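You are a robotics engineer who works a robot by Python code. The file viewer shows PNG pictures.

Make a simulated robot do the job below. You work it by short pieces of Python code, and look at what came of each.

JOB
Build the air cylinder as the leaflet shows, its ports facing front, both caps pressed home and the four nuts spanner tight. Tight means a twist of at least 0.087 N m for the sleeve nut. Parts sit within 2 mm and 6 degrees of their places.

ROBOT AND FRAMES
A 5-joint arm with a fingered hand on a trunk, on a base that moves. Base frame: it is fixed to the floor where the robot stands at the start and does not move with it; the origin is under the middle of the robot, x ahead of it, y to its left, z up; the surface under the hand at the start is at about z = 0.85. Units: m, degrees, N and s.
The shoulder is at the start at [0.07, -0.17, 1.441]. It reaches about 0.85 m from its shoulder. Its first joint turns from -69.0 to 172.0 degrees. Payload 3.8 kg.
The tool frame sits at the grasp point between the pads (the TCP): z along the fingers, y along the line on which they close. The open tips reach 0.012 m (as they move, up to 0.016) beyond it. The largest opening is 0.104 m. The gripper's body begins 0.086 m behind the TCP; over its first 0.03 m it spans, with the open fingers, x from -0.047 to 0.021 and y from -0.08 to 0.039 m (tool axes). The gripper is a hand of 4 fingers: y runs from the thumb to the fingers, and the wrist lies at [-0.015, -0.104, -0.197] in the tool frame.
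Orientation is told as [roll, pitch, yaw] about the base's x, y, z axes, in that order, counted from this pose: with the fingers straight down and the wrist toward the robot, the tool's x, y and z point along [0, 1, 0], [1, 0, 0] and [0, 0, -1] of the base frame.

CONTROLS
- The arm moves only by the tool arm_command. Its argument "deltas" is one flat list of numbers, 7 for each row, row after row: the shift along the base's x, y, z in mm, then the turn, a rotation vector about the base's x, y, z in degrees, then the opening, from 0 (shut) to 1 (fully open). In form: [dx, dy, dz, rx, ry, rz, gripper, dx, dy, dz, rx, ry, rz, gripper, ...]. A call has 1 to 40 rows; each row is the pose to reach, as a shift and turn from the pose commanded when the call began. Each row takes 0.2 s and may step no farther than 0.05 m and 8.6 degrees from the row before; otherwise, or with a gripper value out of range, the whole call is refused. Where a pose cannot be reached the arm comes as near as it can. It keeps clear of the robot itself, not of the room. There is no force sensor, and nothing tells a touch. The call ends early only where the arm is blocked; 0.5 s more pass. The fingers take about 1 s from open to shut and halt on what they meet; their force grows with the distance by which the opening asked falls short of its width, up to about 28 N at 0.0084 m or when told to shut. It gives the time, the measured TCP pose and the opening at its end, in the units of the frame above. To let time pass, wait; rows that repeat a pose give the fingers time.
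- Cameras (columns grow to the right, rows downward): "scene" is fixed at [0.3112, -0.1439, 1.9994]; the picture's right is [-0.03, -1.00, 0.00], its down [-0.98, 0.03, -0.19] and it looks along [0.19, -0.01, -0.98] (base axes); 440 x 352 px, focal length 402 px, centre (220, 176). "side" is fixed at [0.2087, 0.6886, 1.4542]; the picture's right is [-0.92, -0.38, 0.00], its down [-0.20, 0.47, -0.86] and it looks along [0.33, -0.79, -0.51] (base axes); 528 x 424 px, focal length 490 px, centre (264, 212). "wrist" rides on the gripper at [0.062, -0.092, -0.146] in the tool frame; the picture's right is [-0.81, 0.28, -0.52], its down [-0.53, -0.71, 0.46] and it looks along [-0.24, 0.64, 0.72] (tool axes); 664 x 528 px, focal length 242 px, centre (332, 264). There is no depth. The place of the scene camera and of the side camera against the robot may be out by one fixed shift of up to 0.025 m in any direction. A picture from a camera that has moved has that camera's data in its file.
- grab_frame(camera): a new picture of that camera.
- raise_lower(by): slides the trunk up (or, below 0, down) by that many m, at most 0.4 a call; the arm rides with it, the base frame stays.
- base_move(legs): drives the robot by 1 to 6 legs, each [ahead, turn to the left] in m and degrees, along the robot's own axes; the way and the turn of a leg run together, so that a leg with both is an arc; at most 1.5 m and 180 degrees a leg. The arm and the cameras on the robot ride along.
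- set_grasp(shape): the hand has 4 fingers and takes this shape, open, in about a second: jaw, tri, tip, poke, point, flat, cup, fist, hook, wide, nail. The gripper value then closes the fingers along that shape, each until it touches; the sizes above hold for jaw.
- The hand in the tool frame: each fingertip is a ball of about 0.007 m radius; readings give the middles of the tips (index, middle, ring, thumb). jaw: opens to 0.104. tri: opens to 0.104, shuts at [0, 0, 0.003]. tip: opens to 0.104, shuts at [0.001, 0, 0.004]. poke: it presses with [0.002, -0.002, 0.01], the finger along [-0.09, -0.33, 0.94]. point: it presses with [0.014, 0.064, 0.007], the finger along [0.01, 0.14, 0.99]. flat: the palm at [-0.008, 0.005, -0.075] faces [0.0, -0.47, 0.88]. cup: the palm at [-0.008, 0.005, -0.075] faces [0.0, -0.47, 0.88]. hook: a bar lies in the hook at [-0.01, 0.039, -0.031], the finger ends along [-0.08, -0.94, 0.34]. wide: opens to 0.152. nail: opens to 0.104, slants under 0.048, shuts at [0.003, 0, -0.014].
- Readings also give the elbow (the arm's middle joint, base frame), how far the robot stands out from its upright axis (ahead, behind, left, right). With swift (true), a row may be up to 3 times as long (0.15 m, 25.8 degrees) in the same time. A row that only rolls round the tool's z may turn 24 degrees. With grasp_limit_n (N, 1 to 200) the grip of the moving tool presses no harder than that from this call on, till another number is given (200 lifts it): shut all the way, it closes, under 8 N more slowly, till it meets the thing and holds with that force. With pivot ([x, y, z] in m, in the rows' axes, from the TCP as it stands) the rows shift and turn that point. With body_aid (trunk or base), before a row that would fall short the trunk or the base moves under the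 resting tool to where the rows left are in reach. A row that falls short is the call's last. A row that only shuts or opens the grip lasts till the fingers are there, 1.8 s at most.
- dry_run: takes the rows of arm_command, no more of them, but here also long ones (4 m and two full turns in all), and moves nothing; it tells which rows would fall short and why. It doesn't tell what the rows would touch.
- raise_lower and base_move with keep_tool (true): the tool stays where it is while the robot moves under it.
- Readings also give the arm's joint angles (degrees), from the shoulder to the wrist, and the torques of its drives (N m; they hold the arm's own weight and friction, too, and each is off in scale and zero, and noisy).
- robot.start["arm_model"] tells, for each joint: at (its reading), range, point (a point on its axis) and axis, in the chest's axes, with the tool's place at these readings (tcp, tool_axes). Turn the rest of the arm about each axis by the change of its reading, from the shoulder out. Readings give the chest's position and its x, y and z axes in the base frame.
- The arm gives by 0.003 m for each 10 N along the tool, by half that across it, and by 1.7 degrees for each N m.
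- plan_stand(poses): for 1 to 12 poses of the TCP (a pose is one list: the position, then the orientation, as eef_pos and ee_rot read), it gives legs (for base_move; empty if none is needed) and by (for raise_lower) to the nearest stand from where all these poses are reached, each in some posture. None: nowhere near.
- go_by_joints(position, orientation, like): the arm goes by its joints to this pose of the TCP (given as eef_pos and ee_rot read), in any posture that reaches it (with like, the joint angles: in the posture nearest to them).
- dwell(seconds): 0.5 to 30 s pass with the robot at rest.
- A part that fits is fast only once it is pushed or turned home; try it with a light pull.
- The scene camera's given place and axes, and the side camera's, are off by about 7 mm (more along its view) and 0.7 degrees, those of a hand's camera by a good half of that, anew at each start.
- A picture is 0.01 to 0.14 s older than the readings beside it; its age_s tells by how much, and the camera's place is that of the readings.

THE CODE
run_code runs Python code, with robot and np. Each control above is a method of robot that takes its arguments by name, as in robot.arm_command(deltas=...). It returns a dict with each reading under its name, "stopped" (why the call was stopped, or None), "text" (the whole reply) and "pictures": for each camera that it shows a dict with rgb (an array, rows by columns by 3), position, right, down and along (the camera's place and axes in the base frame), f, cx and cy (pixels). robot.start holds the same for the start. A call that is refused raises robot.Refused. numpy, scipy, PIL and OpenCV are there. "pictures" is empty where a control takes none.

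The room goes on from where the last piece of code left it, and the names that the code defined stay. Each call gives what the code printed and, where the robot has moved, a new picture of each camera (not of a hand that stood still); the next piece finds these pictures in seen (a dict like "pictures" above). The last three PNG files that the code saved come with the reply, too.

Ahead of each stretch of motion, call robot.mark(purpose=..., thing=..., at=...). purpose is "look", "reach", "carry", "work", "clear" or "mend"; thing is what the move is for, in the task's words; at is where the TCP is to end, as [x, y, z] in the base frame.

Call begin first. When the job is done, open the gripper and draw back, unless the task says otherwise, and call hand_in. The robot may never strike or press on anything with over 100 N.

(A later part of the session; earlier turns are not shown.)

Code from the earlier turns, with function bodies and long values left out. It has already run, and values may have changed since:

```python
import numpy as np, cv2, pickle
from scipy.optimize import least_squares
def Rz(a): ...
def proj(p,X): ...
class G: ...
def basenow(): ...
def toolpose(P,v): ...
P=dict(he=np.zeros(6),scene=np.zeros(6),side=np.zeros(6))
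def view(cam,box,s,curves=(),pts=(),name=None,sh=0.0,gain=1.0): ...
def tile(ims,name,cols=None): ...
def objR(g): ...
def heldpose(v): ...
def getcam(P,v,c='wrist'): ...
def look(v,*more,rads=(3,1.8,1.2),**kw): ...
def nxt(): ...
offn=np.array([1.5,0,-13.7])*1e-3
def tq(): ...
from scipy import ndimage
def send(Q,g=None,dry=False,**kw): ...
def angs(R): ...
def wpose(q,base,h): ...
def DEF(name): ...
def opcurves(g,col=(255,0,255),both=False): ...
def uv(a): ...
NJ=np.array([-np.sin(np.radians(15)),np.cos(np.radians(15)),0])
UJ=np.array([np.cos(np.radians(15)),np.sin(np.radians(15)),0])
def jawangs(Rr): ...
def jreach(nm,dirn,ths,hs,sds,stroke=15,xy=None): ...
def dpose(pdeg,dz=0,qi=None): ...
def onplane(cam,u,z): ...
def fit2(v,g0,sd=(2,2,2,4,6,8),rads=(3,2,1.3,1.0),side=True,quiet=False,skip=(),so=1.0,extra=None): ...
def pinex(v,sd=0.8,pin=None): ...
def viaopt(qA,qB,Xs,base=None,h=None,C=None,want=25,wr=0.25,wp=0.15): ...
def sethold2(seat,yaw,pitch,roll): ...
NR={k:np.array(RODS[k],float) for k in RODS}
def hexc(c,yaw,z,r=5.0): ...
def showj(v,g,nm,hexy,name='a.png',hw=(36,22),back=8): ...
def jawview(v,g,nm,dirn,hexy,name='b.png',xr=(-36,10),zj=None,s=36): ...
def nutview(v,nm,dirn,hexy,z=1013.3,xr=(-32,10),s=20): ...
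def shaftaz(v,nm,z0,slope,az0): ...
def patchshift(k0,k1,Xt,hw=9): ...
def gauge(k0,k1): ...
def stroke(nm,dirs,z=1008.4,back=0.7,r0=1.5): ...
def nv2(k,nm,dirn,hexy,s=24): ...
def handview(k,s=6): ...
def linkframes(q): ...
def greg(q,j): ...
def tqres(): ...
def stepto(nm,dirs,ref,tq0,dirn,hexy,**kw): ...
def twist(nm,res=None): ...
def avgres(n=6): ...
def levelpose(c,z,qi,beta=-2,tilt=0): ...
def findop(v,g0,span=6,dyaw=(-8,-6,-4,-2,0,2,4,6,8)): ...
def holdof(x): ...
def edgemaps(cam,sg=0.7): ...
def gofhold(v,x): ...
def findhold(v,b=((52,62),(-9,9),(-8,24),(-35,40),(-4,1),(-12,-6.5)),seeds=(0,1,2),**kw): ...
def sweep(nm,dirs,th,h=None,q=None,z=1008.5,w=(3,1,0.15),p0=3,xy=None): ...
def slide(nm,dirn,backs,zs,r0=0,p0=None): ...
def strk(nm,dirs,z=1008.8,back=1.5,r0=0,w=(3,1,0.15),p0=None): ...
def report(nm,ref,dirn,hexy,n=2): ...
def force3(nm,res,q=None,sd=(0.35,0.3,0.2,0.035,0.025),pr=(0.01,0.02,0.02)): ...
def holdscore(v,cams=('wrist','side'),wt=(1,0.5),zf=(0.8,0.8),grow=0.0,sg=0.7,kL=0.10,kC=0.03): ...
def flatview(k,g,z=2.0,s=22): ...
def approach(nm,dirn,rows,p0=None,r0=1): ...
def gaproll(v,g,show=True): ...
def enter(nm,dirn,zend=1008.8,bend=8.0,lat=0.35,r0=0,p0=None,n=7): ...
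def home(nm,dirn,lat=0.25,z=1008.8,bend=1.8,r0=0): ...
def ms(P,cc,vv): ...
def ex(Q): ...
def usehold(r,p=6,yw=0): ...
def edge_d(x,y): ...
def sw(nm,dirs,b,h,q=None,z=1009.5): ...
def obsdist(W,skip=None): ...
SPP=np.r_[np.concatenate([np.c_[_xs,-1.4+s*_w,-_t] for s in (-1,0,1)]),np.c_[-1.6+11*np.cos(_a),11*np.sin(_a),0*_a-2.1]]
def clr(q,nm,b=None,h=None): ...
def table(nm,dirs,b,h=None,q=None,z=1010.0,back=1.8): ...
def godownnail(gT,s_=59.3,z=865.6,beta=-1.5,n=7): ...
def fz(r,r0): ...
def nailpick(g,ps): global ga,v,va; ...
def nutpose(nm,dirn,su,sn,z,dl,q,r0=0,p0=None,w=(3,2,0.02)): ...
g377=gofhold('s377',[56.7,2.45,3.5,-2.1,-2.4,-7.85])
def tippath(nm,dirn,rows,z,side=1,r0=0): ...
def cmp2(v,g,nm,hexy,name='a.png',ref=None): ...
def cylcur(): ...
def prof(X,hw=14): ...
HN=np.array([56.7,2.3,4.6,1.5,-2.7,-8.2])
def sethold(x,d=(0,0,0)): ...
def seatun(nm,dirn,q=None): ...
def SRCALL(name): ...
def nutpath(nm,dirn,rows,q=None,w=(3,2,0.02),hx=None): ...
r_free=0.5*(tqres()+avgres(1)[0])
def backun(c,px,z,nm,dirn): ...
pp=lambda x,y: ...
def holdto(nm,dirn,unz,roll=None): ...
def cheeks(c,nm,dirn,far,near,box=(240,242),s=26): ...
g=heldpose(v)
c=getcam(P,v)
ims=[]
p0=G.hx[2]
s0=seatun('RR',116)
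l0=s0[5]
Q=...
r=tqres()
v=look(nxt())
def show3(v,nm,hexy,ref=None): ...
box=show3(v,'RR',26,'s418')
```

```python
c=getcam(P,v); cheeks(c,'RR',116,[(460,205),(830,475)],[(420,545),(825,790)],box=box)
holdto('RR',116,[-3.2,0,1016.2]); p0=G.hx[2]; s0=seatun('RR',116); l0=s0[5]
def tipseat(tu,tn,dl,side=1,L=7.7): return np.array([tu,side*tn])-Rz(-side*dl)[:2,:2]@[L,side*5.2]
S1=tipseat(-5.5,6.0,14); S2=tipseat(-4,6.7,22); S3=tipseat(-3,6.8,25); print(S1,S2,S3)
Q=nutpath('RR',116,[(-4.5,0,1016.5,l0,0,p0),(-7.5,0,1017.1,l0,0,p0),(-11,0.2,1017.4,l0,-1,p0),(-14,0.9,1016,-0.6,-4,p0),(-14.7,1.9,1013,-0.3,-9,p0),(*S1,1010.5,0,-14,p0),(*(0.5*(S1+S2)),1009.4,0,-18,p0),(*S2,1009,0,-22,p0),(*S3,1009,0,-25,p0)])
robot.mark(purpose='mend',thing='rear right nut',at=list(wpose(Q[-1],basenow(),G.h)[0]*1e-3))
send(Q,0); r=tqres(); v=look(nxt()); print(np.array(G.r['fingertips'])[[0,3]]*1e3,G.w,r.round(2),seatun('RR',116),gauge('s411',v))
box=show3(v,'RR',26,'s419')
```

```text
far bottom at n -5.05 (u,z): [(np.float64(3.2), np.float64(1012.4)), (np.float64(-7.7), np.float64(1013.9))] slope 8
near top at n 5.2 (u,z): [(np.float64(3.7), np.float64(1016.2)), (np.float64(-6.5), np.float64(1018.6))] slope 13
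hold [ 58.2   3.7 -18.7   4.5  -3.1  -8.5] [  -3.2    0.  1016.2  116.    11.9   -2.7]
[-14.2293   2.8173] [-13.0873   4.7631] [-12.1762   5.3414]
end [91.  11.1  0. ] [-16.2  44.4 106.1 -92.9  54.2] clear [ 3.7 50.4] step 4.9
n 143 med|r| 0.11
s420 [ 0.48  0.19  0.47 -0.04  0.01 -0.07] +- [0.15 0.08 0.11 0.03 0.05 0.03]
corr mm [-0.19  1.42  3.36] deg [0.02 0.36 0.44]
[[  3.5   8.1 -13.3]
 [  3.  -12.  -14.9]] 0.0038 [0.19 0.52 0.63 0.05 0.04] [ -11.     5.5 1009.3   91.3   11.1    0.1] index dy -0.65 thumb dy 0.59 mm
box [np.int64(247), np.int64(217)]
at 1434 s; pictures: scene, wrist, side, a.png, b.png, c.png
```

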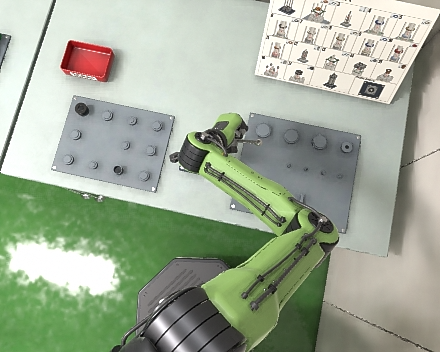

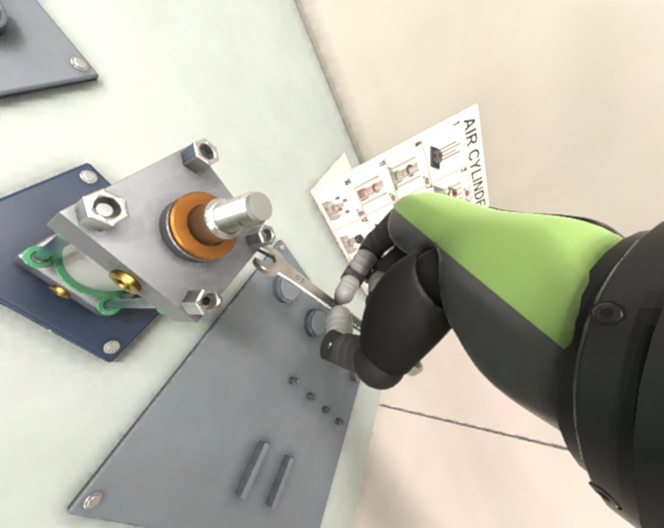

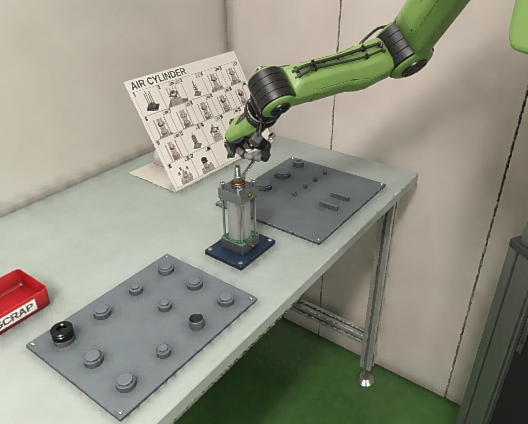

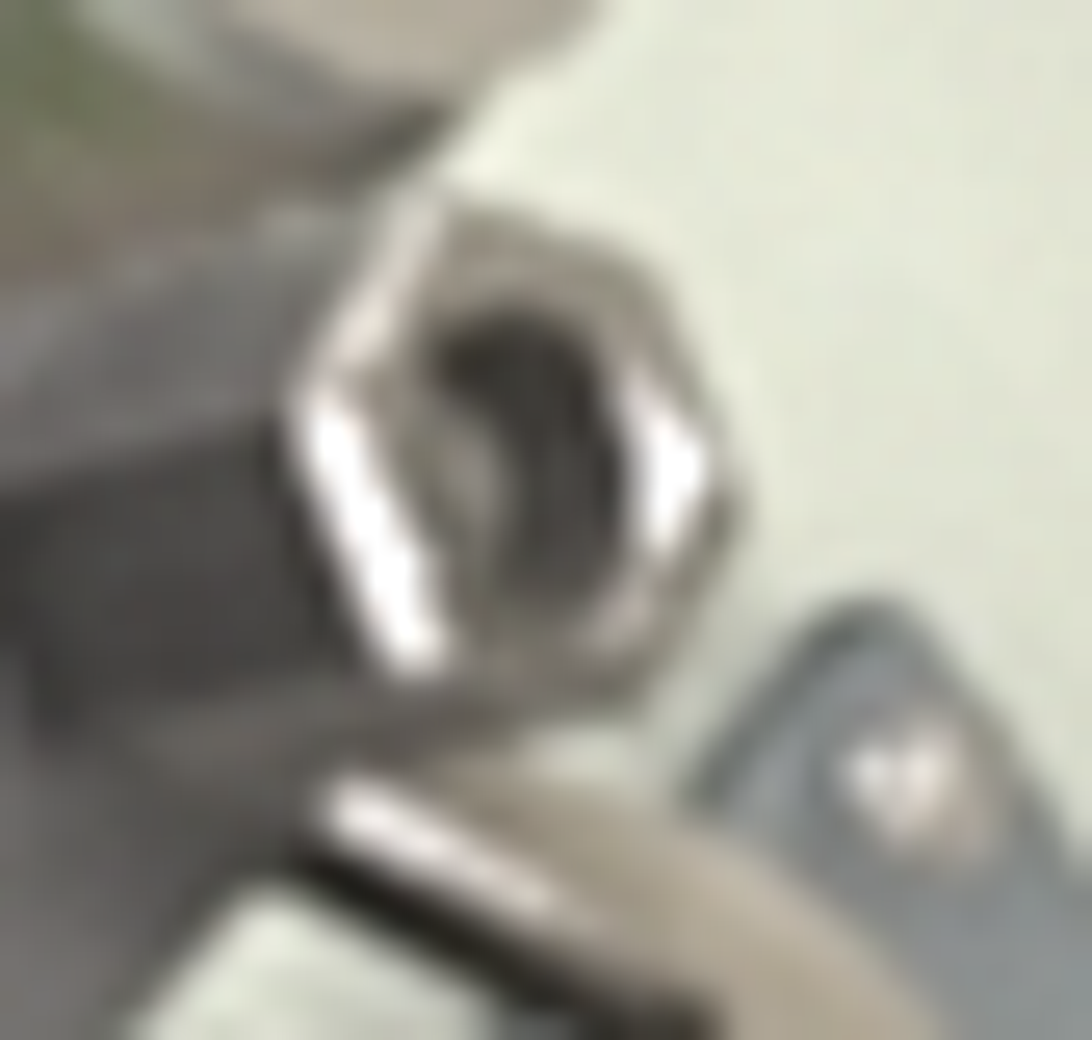

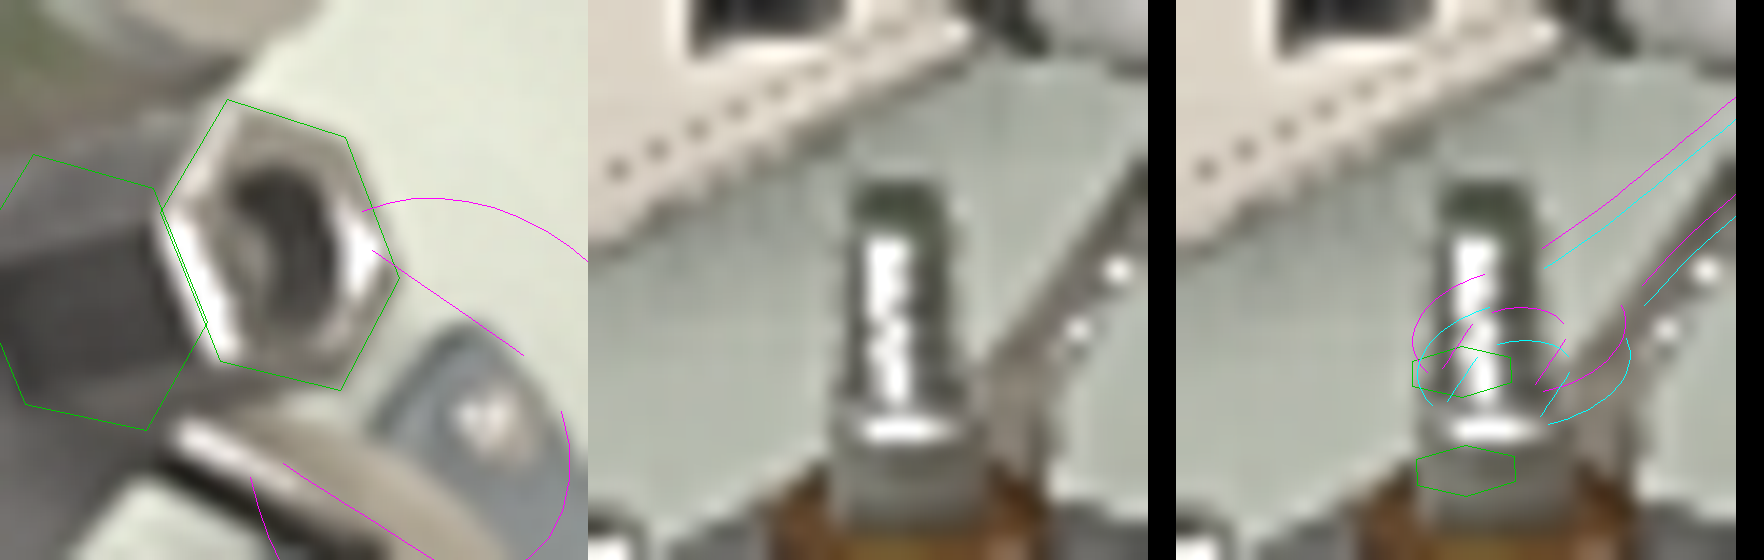

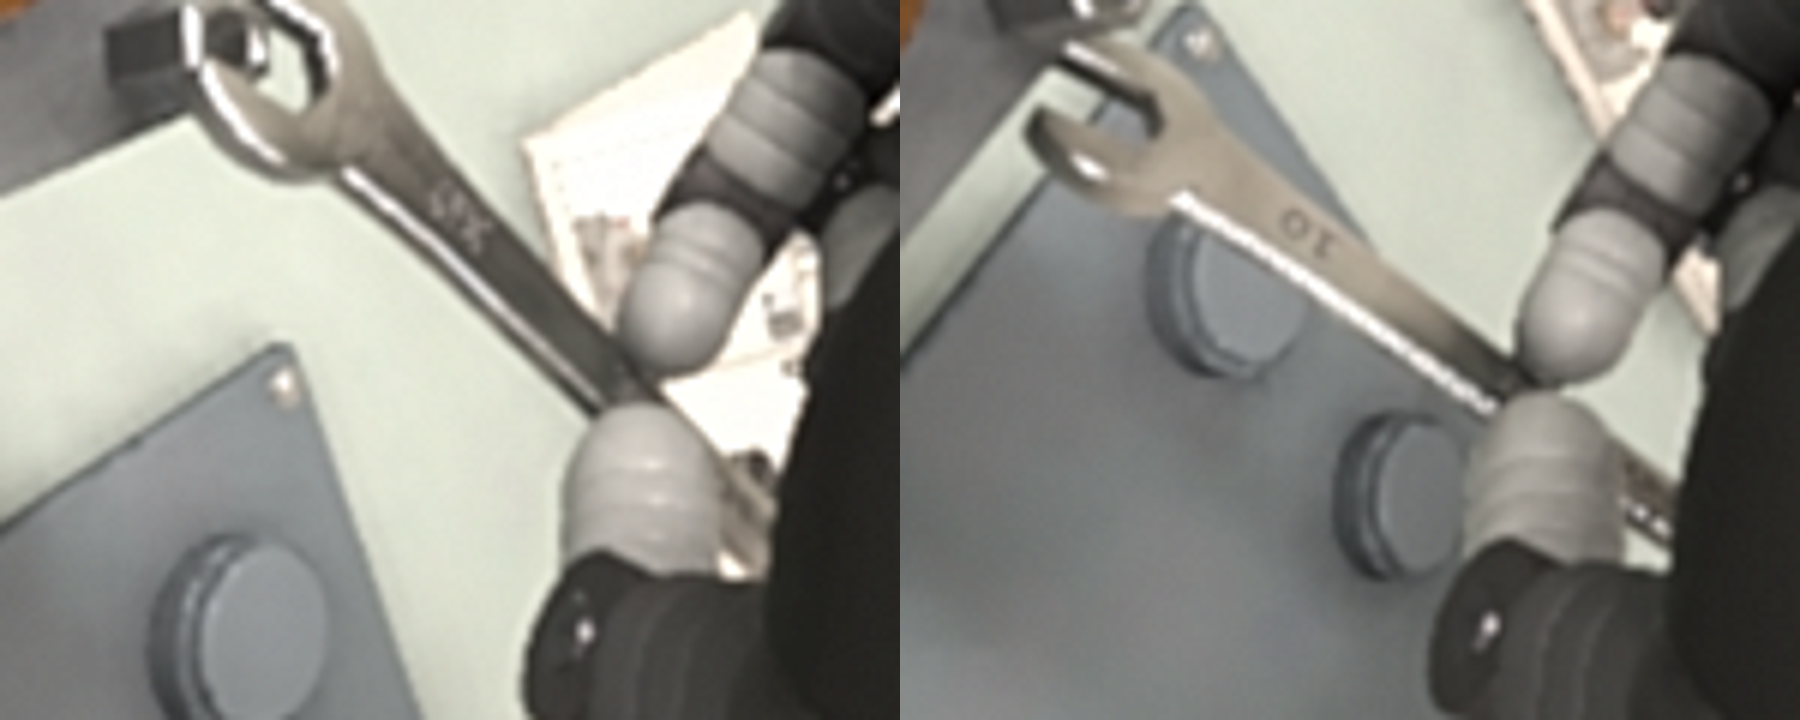

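```python
for wt in ((1,0.5),(1,1.5)):
    x=findhold(v,b=((54,61),(-12,8),(-16,12),(-10,45),(-3.5,-1),(-10.5,-7.5)),seeds=(0,1,2),zf=(0.9,0.5),wt=wt,grow=0.2); g=gofhold(v,x); d=g[:2]-NR['RR']; print(g[:3].round(1),jawangs(objR(g)).round(1),'u,n',(d@uv(116)).round(1),(d@uv(206)).round(1))
c=getcam(P,v); cs=getcam(P,v,'side'); u=proj(cs,(g[:3]-objR(g)[:,0]*40)*1e-3).round().astype(int); bs=[u[0]-40,u[1]-32,u[0]+40,u[1]+30]
cur=[(hexc(NR['RR'],26,z)*1e-3,(0,200,0)) for z in (1013.2,1002)]
tile([view(c,[235,220,345,310],8,sh=0.5),view(cs,bs,11,sh=0.3,gain=1.2),view(c,[235,220,345,310],8,sh=0.5,curves=cur+opcurves(g)),view(cs,bs,11,sh=0.3,gain=1.2,curves=cur+opcurves(g,both=True))],'a.png',cols=2)
cs=getcam(P,v,'scene'); u=proj(cs,np.r_[590,-180,1020]*1e-3).round().astype(int); view(cs,[u[0]-40,u[1]-30,u[0]+40,u[1]+30],12,sh=0.3,curves=opcurves(g)).save('b.png')
```

```text
score 1.983 [ 57.    8.    3.8 -10.   -1.4  -7.5] seat [59.5  5.1 -4. ]
score 1.984 [ 57.3   8.    3.7 -10.   -1.6  -7.5] seat [59.8  5.  -4. ]
score 1.985 [ 56.9   8.    3.7 -10.   -1.5  -7.5] seat [59.4  5.  -4.1]
[ 599.  -146.1  988.3] [79.4 30.8 16.3] u,n -21.8 7.9
score 3.449 [ 56.9   7.9   3.7 -10.   -1.5  -7.5] seat [59.4  5.  -4.1]
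score 3.450 [ 56.9   8.    3.7 -10.   -1.5  -7.5] seat [59.5  5.  -4.1]
score 3.450 [ 56.9   8.    3.8 -10.   -1.5  -7.5] seat [59.4  5.  -4. ]
[ 599.  -146.   988.3] [79.4 30.8 16.3] u,n -21.7 7.9
at 1434 s; pictures: a.png, b.png
```

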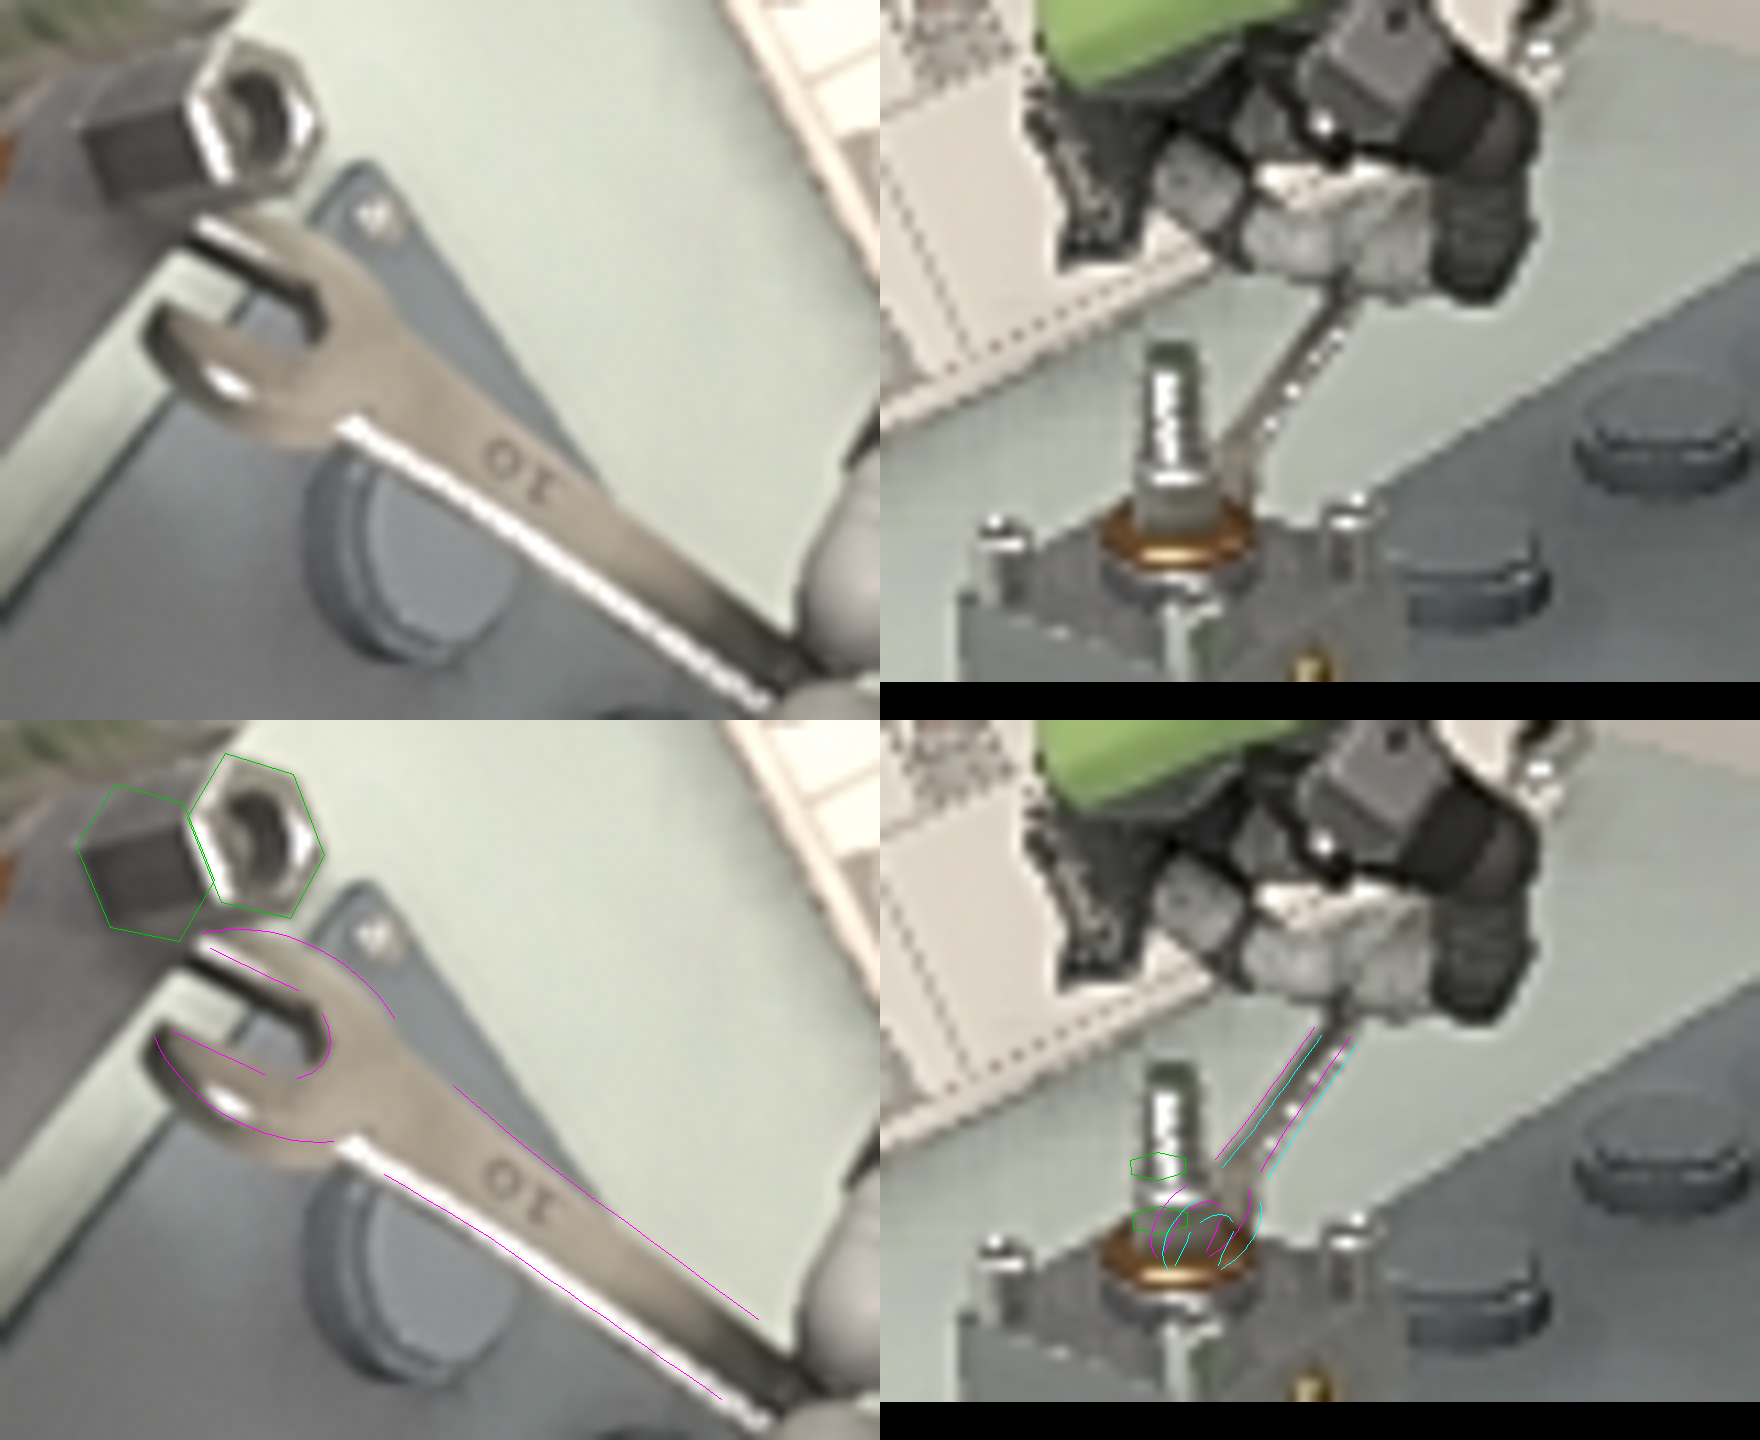

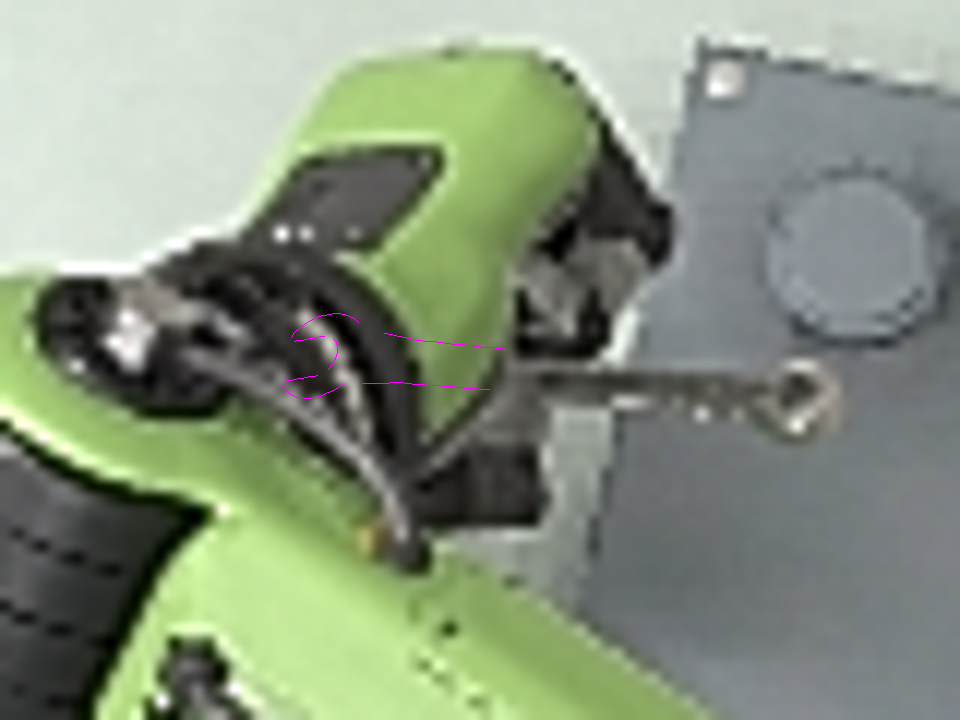

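```python
res=[]
for wt in ((1,0.5),(1,1.5)):
    x=findhold(v,b=((53,61),(-5,22),(-12,15),(-50,0),(-3.5,-0.5),(-10.5,-6.5)),seeds=(0,1,2),zf=(0.9,0.5),wt=wt,grow=0.2); g=gofhold(v,x); d=g[:2]-NR['RR']; print(g[:3].round(1),jawangs(objR(g)).round(1),'u,n',(d@uv(116)).round(1),(d@uv(206)).round(1)); res.append(x)
def ringcur(g): 
    t=np.linspace(0,2*np.pi,33); return [((g[:3]+np.c_[-123.6+r*np.cos(t),-1.4+r*np.sin(t),0*t]@objR(g).T)*1e-3,(0,255,255)) for r in (8.5,5.5)]
def showall(v,g,nm='RR',hexy=26):
    c=getcam(P,v); cs=getcam(P,v,'side'); u=proj(cs,(g[:3]-objR(g)[:,0]*40)*1e-3).round().astype(int); bs=[u[0]-40,u[1]-32,u[0]+40,u[1]+30]
    cur=[(hexc(NR[nm],hexy,z)*1e-3,(0,200,0)) for z in (1013.2,1002)]+ringcur(g)
    tile([view(c,[235,220,345,310],8,sh=0.5,curves=cur+opcurves(g)),view(cs,bs,11,sh=0.3,gain=1.2,curves=cur+opcurves(g,both=True))],'a.png',cols=2)
    cs=getcam(P,v,'scene'); u=proj(cs,(g[:3]-objR(g)[:,0]*70)*1e-3).round().astype(int); tile([view(cs,[u[0]-36,u[1]-26,u[0]+36,u[1]+26],11,sh=0.3,curves=opcurves(g)+ringcur(g)),view(c,[340,300,440,390],6,sh=0.5,curves=ringcur(g))],'b.png',cols=2)
showall(v,g); tile([flatview('s377',g377,s=15),flatview(v,g,s=15)],'c.png',cols=2)
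S=g[:3]+SPP@objR(g).T; print(obsdist(S,None).min(), S[np.argmin(obsdist(S,None))].round(1))
```

```text
score 2.066 [ 56.9   6.2   0.9 -15.6  -1.1  -6.7] seat [59.7  3.7 -6.1]
score 2.066 [ 56.9   6.1   0.8 -15.8  -1.1  -6.7] seat [59.7  3.6 -6.3]
score 2.060 [ 57.4   9.8   6.  -13.8  -2.5  -8.7] seat [59.5  5.9 -3. ]
[ 598.1 -144.6  990. ] [79.2 27.2 21.5] u,n -20.1 8.1
score 3.542 [ 56.9   5.7   0.6 -16.3  -0.9  -6.6] seat [59.8  3.4 -6.4]
score 3.542 [ 56.9   6.    0.7 -15.9  -0.9  -6.6] seat [59.8  3.6 -6.2]
score 3.542 [ 56.9   5.9   0.8 -16.5  -0.9  -6.5] seat [59.7  3.6 -6.2]
[ 598.  -144.5  990.1] [79.3 26.9 21.9] u,n -19.9 8.2
8.673351219541034 [ 602.5 -139.6  983. ]
at 1434 s; pictures: a.png, b.png, c.png
```

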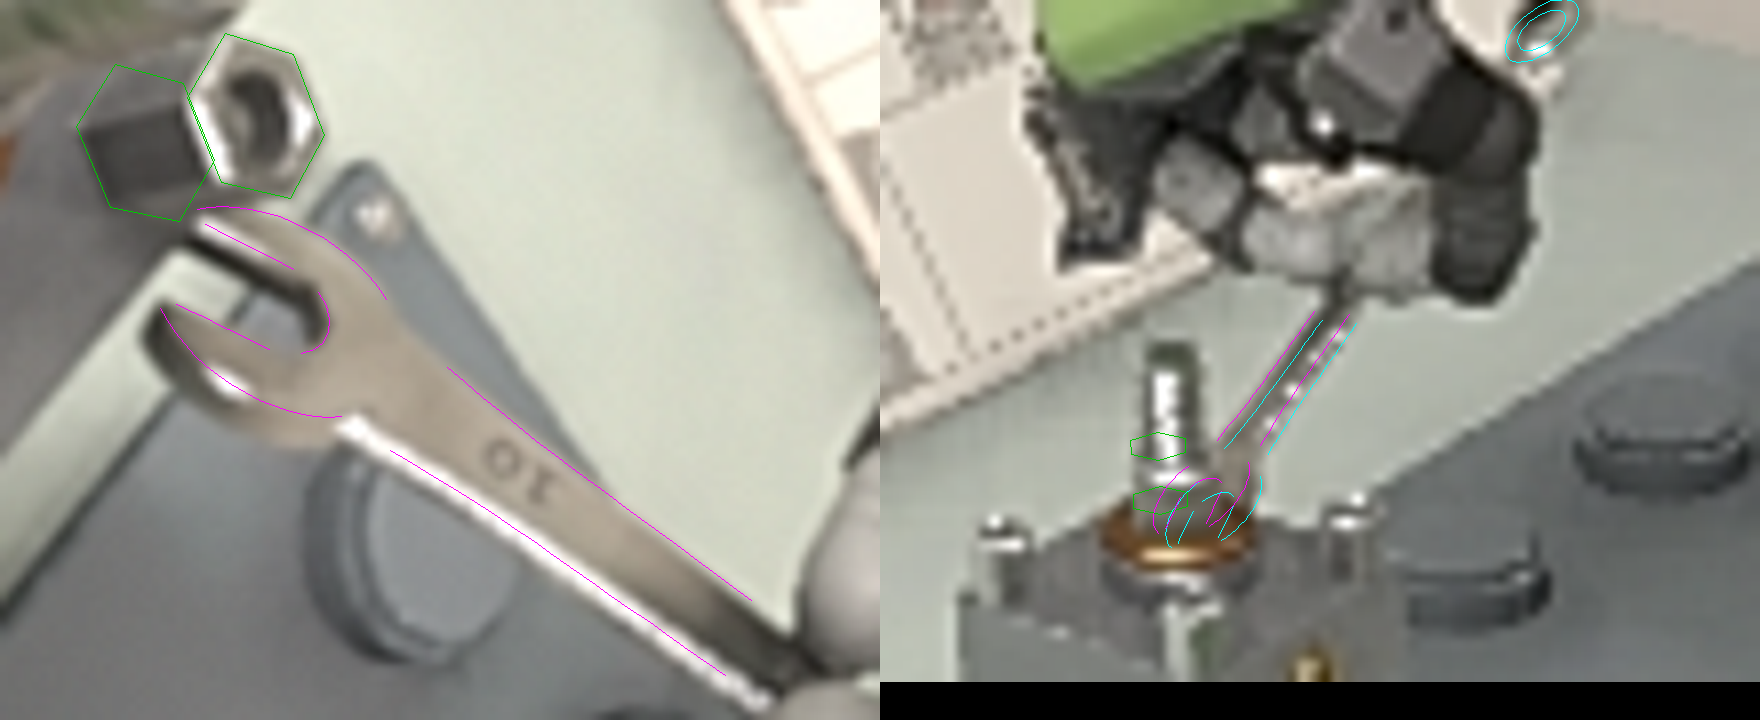

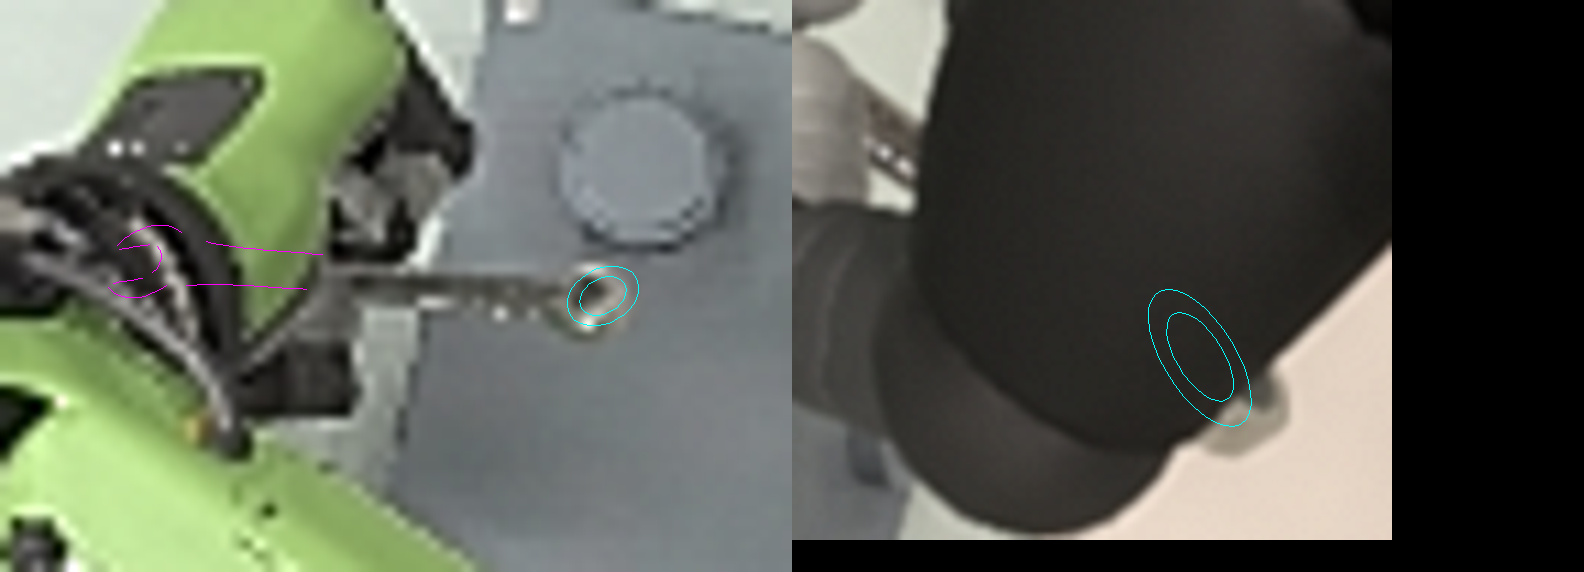

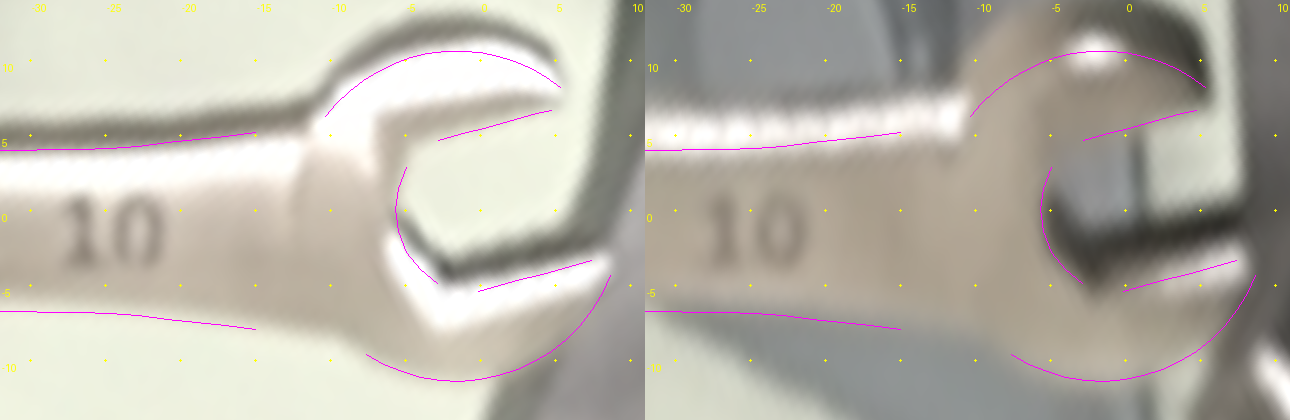

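```python
for n in ('open_outline','flatview','holdscore'):
    try: SRCALL(n)
    except Exception as e: DEF(n)
print(UJ,NJ)
ks=[k for k in ['s%d'%i for i in range(368,421)]]
for k in ks:
    try:
        p,R=toolpose(P,k); print(k,((p+R@offn)*1e3).round().astype(int).tolist(),angs(R).round().astype(int).tolist(),end=' | ')
    except Exception as e: pass
```

```text
# 575 def open_outline():
    uc,Rh,gap,th,ts,y0,w0,w1,w2,ja=P['d_op']; J=Rz(ja)[:2,:2]; o={}
    for s in (1,-1):
        a=np.radians(np.linspace(36,128 if s>0 else 138,16))*s; n=np.c_[np.cos(a),np.sin(a)]; o['head',s]=(([uc,0]+Rh*n)@J.T,n@J.T,th)
        u=np.linspace(-1.5,6.3,9); o['cheek',s]=(np.c_[u,0*u+s*gap]@J.T,np.tile([0,-s],(9,1))@J.T,th)
        x=np.linspace(-48,-15,18); o['shaft',s]=(np.c_[x,y0+s*np.interp(x,[-59,-24,-12],[w0,w1,w2])],np.tile([0.,s],(18,1)),ts)
    a=np.radians(np.linspace(135,225,7)); n=np.c_[np.cos(a),np.sin(a)]; o['throat',0]=(5.65*n@J.T,-n@J.T,th)
    return o
# 664 def flatview(k,g,z=2.0,s=22):
    return planeview(k,'wrist',g[:3],objR(g),(-32,11),(-14,14),s=s,z=z,curves=[(np.c_[o[0],np.full(len(o[0]),z)],(255,0,255)) for o in open_outline().values()],grid=5)
# 664 def holdscore(v,cams=('wrist','side'),wt=(1,0.5),zf=(0.8,0.8),grow=0.0,sg=0.7,kL=0.10,kC=0.03):
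    O=open_outline(); ks=list(O); Pp=np.concatenate([O[k][0] for k in ks]); Nn=np.concatenate([O[k][1] for k in ks]); Tt=np.concatenate([np.broadcast_to(O[k][2],len(O[k][0])) for k in ks]); Pp=Pp+grow*Nn
    Wt=np.concatenate([np.full(len(O[k][0]),1.0/len(O[k][0])) for k in ks]); Wt/=Wt.sum(); Tg=np.c_[-Nn[:,1],Nn[:,0]]
    p,R=toolpose(P,v); CM=[(getcam(P,v,c),w) for c,w in zip(cams,wt)]; EM=[edgemaps(c,sg) for c,w in CM]
    def sc(x):
        ho,hR=holdof(x); o=p*1e3+R@ho; Rr=R@hR; s=0
        for (c,w),(EL,EC) in zip(CM,EM):
            cl=Rr.T@(c['position']*1e3-o); fac=((cl[:2]-Pp)*Nn).sum(1)>0; z=np.where(fac,-Tt*zf[1],Tt*zf[0])
            X=o+np.c_[Pp,z]@Rr.T; u=proj(c,X*1e-3); t=proj(c,(X+np.c_[Tg,0*z]@Rr.T*0.3)*1e-3)-u; t/=np.linalg.norm(t,axis=1)[:,None]+1e-9; uu=(u-0.5)[:,::-1].T
            d=[ndimage.map_coordinates(E[0],uu,order=1,mode='nearest')*t[:,1]-ndimage.map_coordinates(E[1],uu,order=1,mode='nearest')*t[:,0] for E in (EL,EC)]
            s+=w*(Wt*(np.tanh(np.abs(d[0])/kL)+np.tanh(np.abs(d[1])/kC))).sum()
        return s
    return sc
[0.9659 0.2588 0.    ] [-0.2588  0.9659  0.    ]
s368 [503, -146, 993] [-57, -25, 29] | s369 [505, -149, 997] [-55, -24, 26] | s370 [497, -161, 999] [-55, -23, 23] | s371 [536, -275, 882] [-16, -2, 0] | s372 [534, -275, 870] [-15, -2, 0] | s373 [531, -274, 866] [-10, -2, -3] | s374 [531, -273, 866] [-10, -2, -3] | s375 [530, -275, 889] [-10, -2, -3] | s376 [530, -275, 890] [-10, -2, -3] | s377 [570, -186, 1030] [10, 2, -10] | s378 [565, -175, 1027] [9, 5, -8] | s379 [562, -169, 1026] [9, 5, -7] | s380 [551, -171, 1016] [-4, 2, 2] | s381 [537, -170, 1007] [-18, -2, 11] | s382 [526, -166, 1000] [-28, -6, 18] | s383 [530, -167, 1004] [-23, -3, 15] | s384 [516, -155, 990] [-39, -10, 29] | s385 [586, -176, 1038] [20, -4, -16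] | s386 [580, -168, 1036] [19, -1, -14] | s387 [578, -166, 1034] [18, -1, -13] | s388 [576, -163, 1033] [17, -3, -12] | s389 [565, -169, 1025] [3, -7, -3] | s390 [579, -177, 1033] [12, -5, -10] | s391 [620, -198, 1028] [1, -16, -6] | s392 [615, -188, 1024] [2, -8, -5] | s393 [616, -187, 1024] [2, -8, -5] | s394 [616, -185, 1024] [2, -7, -5] | s395 [616, -185, 1025] [2, -7, -5] | s396 [634, -240, 903] [-10, -2, -1] | s397 [634, -238, 885] [-11, 2, 2] | s398 [634, -238, 885] [-11, 2, 2] | s399 [633, -242, 900] [-11, 2, 1] | s400 [602, -274, 885] [-18, 1, 4] | s401 [601, -274, 884] [-18, 1, 4] | s402 [602, -268, 884] [-16, 2, 3] | s403 [550, -310, 885] [-17, 2, -1] | s404 [554, -267, 946] [-17, 0, 1] | s405 [562, -261, 919] [-18, 0, 1] | s406 [569, -250, 866] [-17, -2, 0] | s407 [569, -249, 866] [-17, -2, 0] | s408 [569, -250, 889] [-17, -1, 0] | s409 [599, -189, 1042] [-2, 4, -22] | s410 [613, -179, 1041] [14, 5, -22] | s411 [611, -168, 1063] [15, 3, -28] | s412 [612, -168, 1055] [15, -1, -31] | s413 [608, -171, 1048] [15, 0, -30] | s414 [610, -173, 1043] [16, 2, -26] | s415 [609, -175, 1038] [14, 0, -28] | s416 [611, -176, 1037] [14, 0, -28] | s417 [614, -175, 1038] [17, 0, -29] | s418 [613, -178, 1038] [15, -1, -30] | s419 [612, -180, 1032] [14, -1, -29] | s420 [588, -191, 1025] [-11, -4, -29] |
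at 1434 s; pictures: none, as the robot has not moved
```

```python
uc_,Rh_,gap_,th_=P['d_op'][:4]; JA=P['d_op'][9]; print(np.round(P['d_op'],2))
JM=Rz(JA)
def edgesets():
    o={}
    a=-np.radians(np.linspace(60,125,12)); o['far out']=(np.c_[uc_+Rh_*np.cos(a),Rh_*np.sin(a)],np.c_[np.cos(a),np.sin(a)],1)
    u=np.linspace(-1.0,4.8,9); o['near in']=(np.c_[u,0*u+gap_],np.tile([0,-1.],(9,1)),1)
    o['far in']=(np.c_[u,0*u-gap_],np.tile([0,1.],(9,1)),-1)
    a=np.radians(np.linspace(55,115,12)); o['near out']=(np.c_[uc_+Rh_*np.cos(a),Rh_*np.sin(a)],np.c_[np.cos(a),np.sin(a)],-1)
    return {k:(p@JM[:2,:2].T,n@JM[:2,:2].T,s) for k,(p,n,s) in o.items()}
ES=edgesets()
def edgeoffs(k,g,rad=2.2):
    """outward offsets (mm) of the silhouette from the model; taken where the colour leaves the background's"""
    c=getcam(P,k); A=c['rgb'].astype(float); Rr=objR(g); out={}; s=np.arange(-rad,rad+1.5,0.05)
    for name,(p,n,sg) in ES.items():
        L=[]
        for pi,ni in zip(p,n):
            X=g[:3]+np.c_[pi+s[:,None]*ni,0*s+sg*th_]@Rr.T; uu=(proj(c,X*1e-3)-0.5)[:,::-1].T
            pr=np.stack([ndimage.map_coordinates(A[...,i],uu,order=3,prefilter=False) for i in range(3)],-1); bg=pr[-12:].mean(0); d=np.linalg.norm(pr-bg,axis=1); gd=np.linalg.norm(np.gradient(pr,axis=0),axis=1)/0.05
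            pk=[i for i in range(1,len(s)-12) if gd[i]>=gd[i-1] and gd[i]>gd[i+1] and gd[i]>16]
            L.append(s[pk[-1]] if pk else np.nan)
        out[name]=np.array(L)
    return out
def rollinfo(k,x):
    g=gofhold(k,x); o=edgeoffs(k,g); m={n:np.nanmedian(a) for n,a in o.items()}; sp={n:np.nanmedian(np.abs(a-m[n])) for n,a in o.items()}
    return m,sp,m['far out']-m['near in'],m['near out']-m['far in']
def centre(k,x,n=3):
    x=np.array(x,float)
    for i in range(n):
        m,sp,d1,d2=rollinfo(k,x); sh=0.5*(m['far out']+m['near in'])-0.5*(m['near out']+m['far in']); x[2]-=0.5*sh*1.3
    return x
for k,x in (('s407',[56.7,2.3,0,1.5,-2.7,-8.2]),('s408',HN),('s409',HN),('s377',[56.7,2.45,3.5,-2.1,-2.4,-7.85]),('s411',[56.4,5.5,7.5,0,-3.1,-8.5]),('s412',[56.4,5.5,1.6,0,-3.1,-8.5]),('s420',[56.9,6,0.8,-16,-1,-6.6])):
    x=centre(k,x); m,sp,d1,d2=rollinfo(k,x); print(k,x.round(1),{n:'%.2f(%.2f)'%(m[n],sp[n]) for n in m},'top width %+.2f bottom width %+.2f'%(d1,d2))
```

```text
[-1.6  11.    5.2   2.1   1.3  -1.4   4.95  5.5   6.9  15.  ]
s407 [56.7  2.3 -2.1  1.5 -2.7 -8.2] {'far out': '0.05(0.05)', 'near in': '0.10(0.30)', 'far in': '0.10(0.15)', 'near out': '-0.08(0.32)'} top width -0.05 bottom width -0.17
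code727:24: RuntimeWarning: All-NaN slice encountered
  g=gofhold(k,x); o=edgeoffs(k,g); m={n:np.nanmedian(a) for n,a in o.items()}; sp={n:np.nanmedian(np.abs(a-m[n])) for n,a in o.items()}
s408 [56.7  2.3  nan  1.5 -2.7 -8.2] {'far out': 'nan(nan)', 'near in': 'nan(nan)', 'far in': 'nan(nan)', 'near out': 'nan(nan)'} top width +nan bottom width +nan
s409 [56.7  2.3  4.9  1.5 -2.7 -8.2] {'far out': '-0.23(0.02)', 'near in': '-0.10(0.05)', 'far in': '-0.25(0.00)', 'near out': '-0.08(0.07)'} top width -0.12 bottom width +0.17
s377 [56.7  2.4  3.5 -2.1 -2.4 -7.8] {'far out': '-0.00(0.10)', 'near in': '-0.35(0.00)', 'far in': '-0.35(0.00)', 'near out': '-0.00(0.05)'} top width +0.35 bottom width +0.35
s411 [56.4  5.5  8.5  0.  -3.1 -8.5] {'far out': '-0.10(0.05)', 'near in': '-0.25(0.05)', 'far in': '-0.30(0.00)', 'near out': '-0.00(0.00)'} top width +0.15 bottom width +0.30
s412 [56.4  5.5  1.6  0.  -3.1 -8.5] {'far out': '-0.45(0.07)', 'near in': '0.20(0.35)', 'far in': '-0.05(0.00)', 'near out': '-0.15(0.10)'} top width -0.65 bottom width -0.10
s420 [ 56.9   6.    0.3 -16.   -1.   -6.6] {'far out': '-0.10(0.10)', 'near in': '-0.30(0.20)', 'far in': '-0.40(0.05)', 'near out': '-0.03(0.10)'} top width +0.20 bottom width +0.37
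at 1434 s; pictures: none, as the robot has not moved
```

```python
def fitedges(k,x,free=(1,2,3),n=4,pri=(0.7,0.8,30,30),verbose=True,skip=()):
    """fit dist/yaw/pitch/roll to the silhouette; bias: outer edges -0.05, inner -0.3"""
    x=np.array(x,float); x0=x.copy(); c=getcam(P,k); bias={'far out':-0.05,'near out':-0.05,'near in':-0.25,'far in':-0.3}
    for it in range(n):
        g=gofhold(k,x); o=edgeoffs(k,g,rad=2.2 if it<2 else 1.0); U=[];Nn=[];Xs=[];nm=[]
        for name,(p,nn,sg) in ES.items():
            for pi,ni,s in zip(p,nn,o[name]):
                if not np.isfinite(s) or name in skip: continue
                f=lambda q_: proj(c,(g[:3]+objR(g)@np.r_[q_,sg*th_])*1e-3).ravel()
                u=f(pi+(s-bias[name])*ni); t=f(pi+0.3*np.array([-ni[1],ni[0]]))-f(pi); t/=np.linalg.norm(t); U.append(u); Nn.append([-t[1],t[0]]); Xs.append(np.r_[pi,sg*th_]); nm.append(name)
        U,Nn,Xs=map(np.array,(U,Nn,Xs))
        def res(y):
            xx=x.copy(); xx[:4]=y; g_=gofhold(k,xx); r=((proj(c,(g_[:3]+Xs@objR(g_).T)*1e-3)-U)*Nn).sum(1); return np.r_[r/0.25,(y-x0[:4])/pri]
        s=least_squares(res,x[:4],loss='cauchy'); x[:4]=s.x
    r=res(s.x)[:-4]*0.25; nm=np.array(nm)
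    if verbose: print(k,x.round(1),'res',{n_:'%d:%.2f'%((np.abs(r[nm==n_])<0.4).sum(),np.median(r[nm==n_])) for n_ in ES if (nm==n_).any()},'angles',jawangs(objR(gofhold(k,x))).round(1),gofhold(k,x)[:3].round(1))
    return x
XF={}
for k,x in (('s409',[56.7,2.3,4.9,1.5]),('s377',[56.7,2.45,3.5,0]),('s410',[56,2.5,10,2]),('s411',[56.4,5.5,8.5,2]),('s412',[56.4,5.5,1.8,2]),('s413',[56.4,5.5,-2.5,2]),('s414',[56.5,4.9,-3,2]),('s415',[57,4.2,-9.5,0]),('s416',[57.5,4.2,-9.5,0]),('s418',[58,3.5,-13,0]),('s419',[58,3.7,-18,-2]),('s420',[56.9,6,0.3,-15])):
    XF[k]=fitedges(k,list(x)+([-2.7,-8.2] if k!='s420' else [-1,-6.6]))
    d=gofhold(k,XF[k])[:2]-NR['RR']; print('      u,n',(d@uv(116)).round(1),(d@uv(206)).round(1))
```

```text
s409 [57.   2.5  5.4  0.9 -2.7 -8.2] res {'far out': '12:0.03', 'near in': '9:-0.07', 'far in': '9:0.06', 'near out': '12:-0.06'} angles [99.5 27.6  1. ] [ 601.1 -139.3 1010.3]
      u,n -16.6 3.1
s377 [56.8  2.8  4.  -1.4 -2.7 -8.2] res {'far out': '7:-0.04', 'near in': '9:-0.00', 'far in': '8:-0.01', 'near out': '12:0.01'} angles [111.9  13.9   2.5] [ 559.7 -131.5 1010.6]
      u,n 8.5 36.8
s410 [56.   1.2  8.4 -1.3 -2.7 -8.2] res {'far out': '10:-0.00', 'near in': '7:-0.08', 'far in': '6:-0.03', 'near out': '12:-0.01'} angles [115.4  30.2   3.6] [ 601.2 -132.6 1007.1]
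      u,n -10.6 0.1
s411 [56.3  4.9  8.  -0.4 -2.7 -8.2] res {'far out': '12:0.02', 'near in': '9:-0.06', 'far in': '9:0.06', 'near out': '11:-0.03'} angles [112.7  36.    4.1] [ 601.8 -124.5 1024.3]
      u,n -3.6 -4.1
s412 [56.1  5.6  2.1 -2.  -2.7 -8.2] res {'far out': '12:0.07', 'near in': '7:-0.13', 'far in': '9:0.12', 'near out': '10:-0.07'} angles [111.4  32.4   7.6] [ 601.8 -123.7 1019.3]
      u,n -2.9 -4.4
s413 [56.1  5.7 -2.4 -4.6 -2.7 -8.2] res {'far out': '12:-0.00', 'near in': '5:-0.14', 'far in': '0:-1.66', 'near out': '11:-0.09'} angles [111.6  26.2   8.2] [ 596.4 -123.7 1017.2]
      u,n -0.5 0.5
s414 [56.   3.6 -5.  -5.8 -2.7 -8.2] res {'far out': '12:-0.02', 'near in': '6:-0.35', 'far in': '0:-1.27', 'near out': '8:-0.25'} angles [114.6  20.2   7.1] [ 596.1 -123.8 1016.8]
      u,n -0.5 0.8
s415 [ 56.5   3.7 -10.6  -4.6  -2.7  -8.2] res {'far out': '12:-0.05', 'near in': '4:-0.47', 'far in': '1:-1.09', 'near out': '10:-0.13'} angles [113.2  16.5   7. ] [ 596.7 -123.7 1015. ]
      u,n -0.7 0.2
s416 [ 57.3   2.5 -11.6  -5.3  -2.7  -8.2] res {'far out': '12:-0.03', 'near in': '6:-0.18', 'far in': '0:-1.26', 'near out': '6:-0.36'} angles [114.3  15.3   7.9] [ 596.6 -124.  1015.5]
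      u,n -0.9 0.4
s418 [ 58.3   3.4 -13.2  -4.2  -2.7  -8.2] res {'far out': '12:-0.00', 'near in': '3:-0.66', 'far in': '2:-1.23', 'near out': '12:-0.04'} angles [115.   15.8   7.5] [ 598.4 -126.2 1015.9]
      u,n -3.7 -0.2
s419 [ 57.7   3.7 -17.5  -5.5  -2.7  -8.2] res {'far out': '12:-0.01', 'near in': '4:-0.40', 'far in': '2:-0.95', 'near out': '12:-0.01'} angles [114.   10.3   7.6] [ 598.6 -126.6 1015.1]
      u,n -4.1 -0.2
s420 [ 57.    5.9   0.2 -16.   -1.   -6.6] res {'far out': '9:0.03', 'near in': '4:0.09', 'far in': '9:0.12', 'near out': '9:0.01'} angles [79.5 26.4 21.9] [ 598.  -144.2  990.5]
      u,n -19.6 8.0
at 1434 s; pictures: none, as the robot has not moved
```

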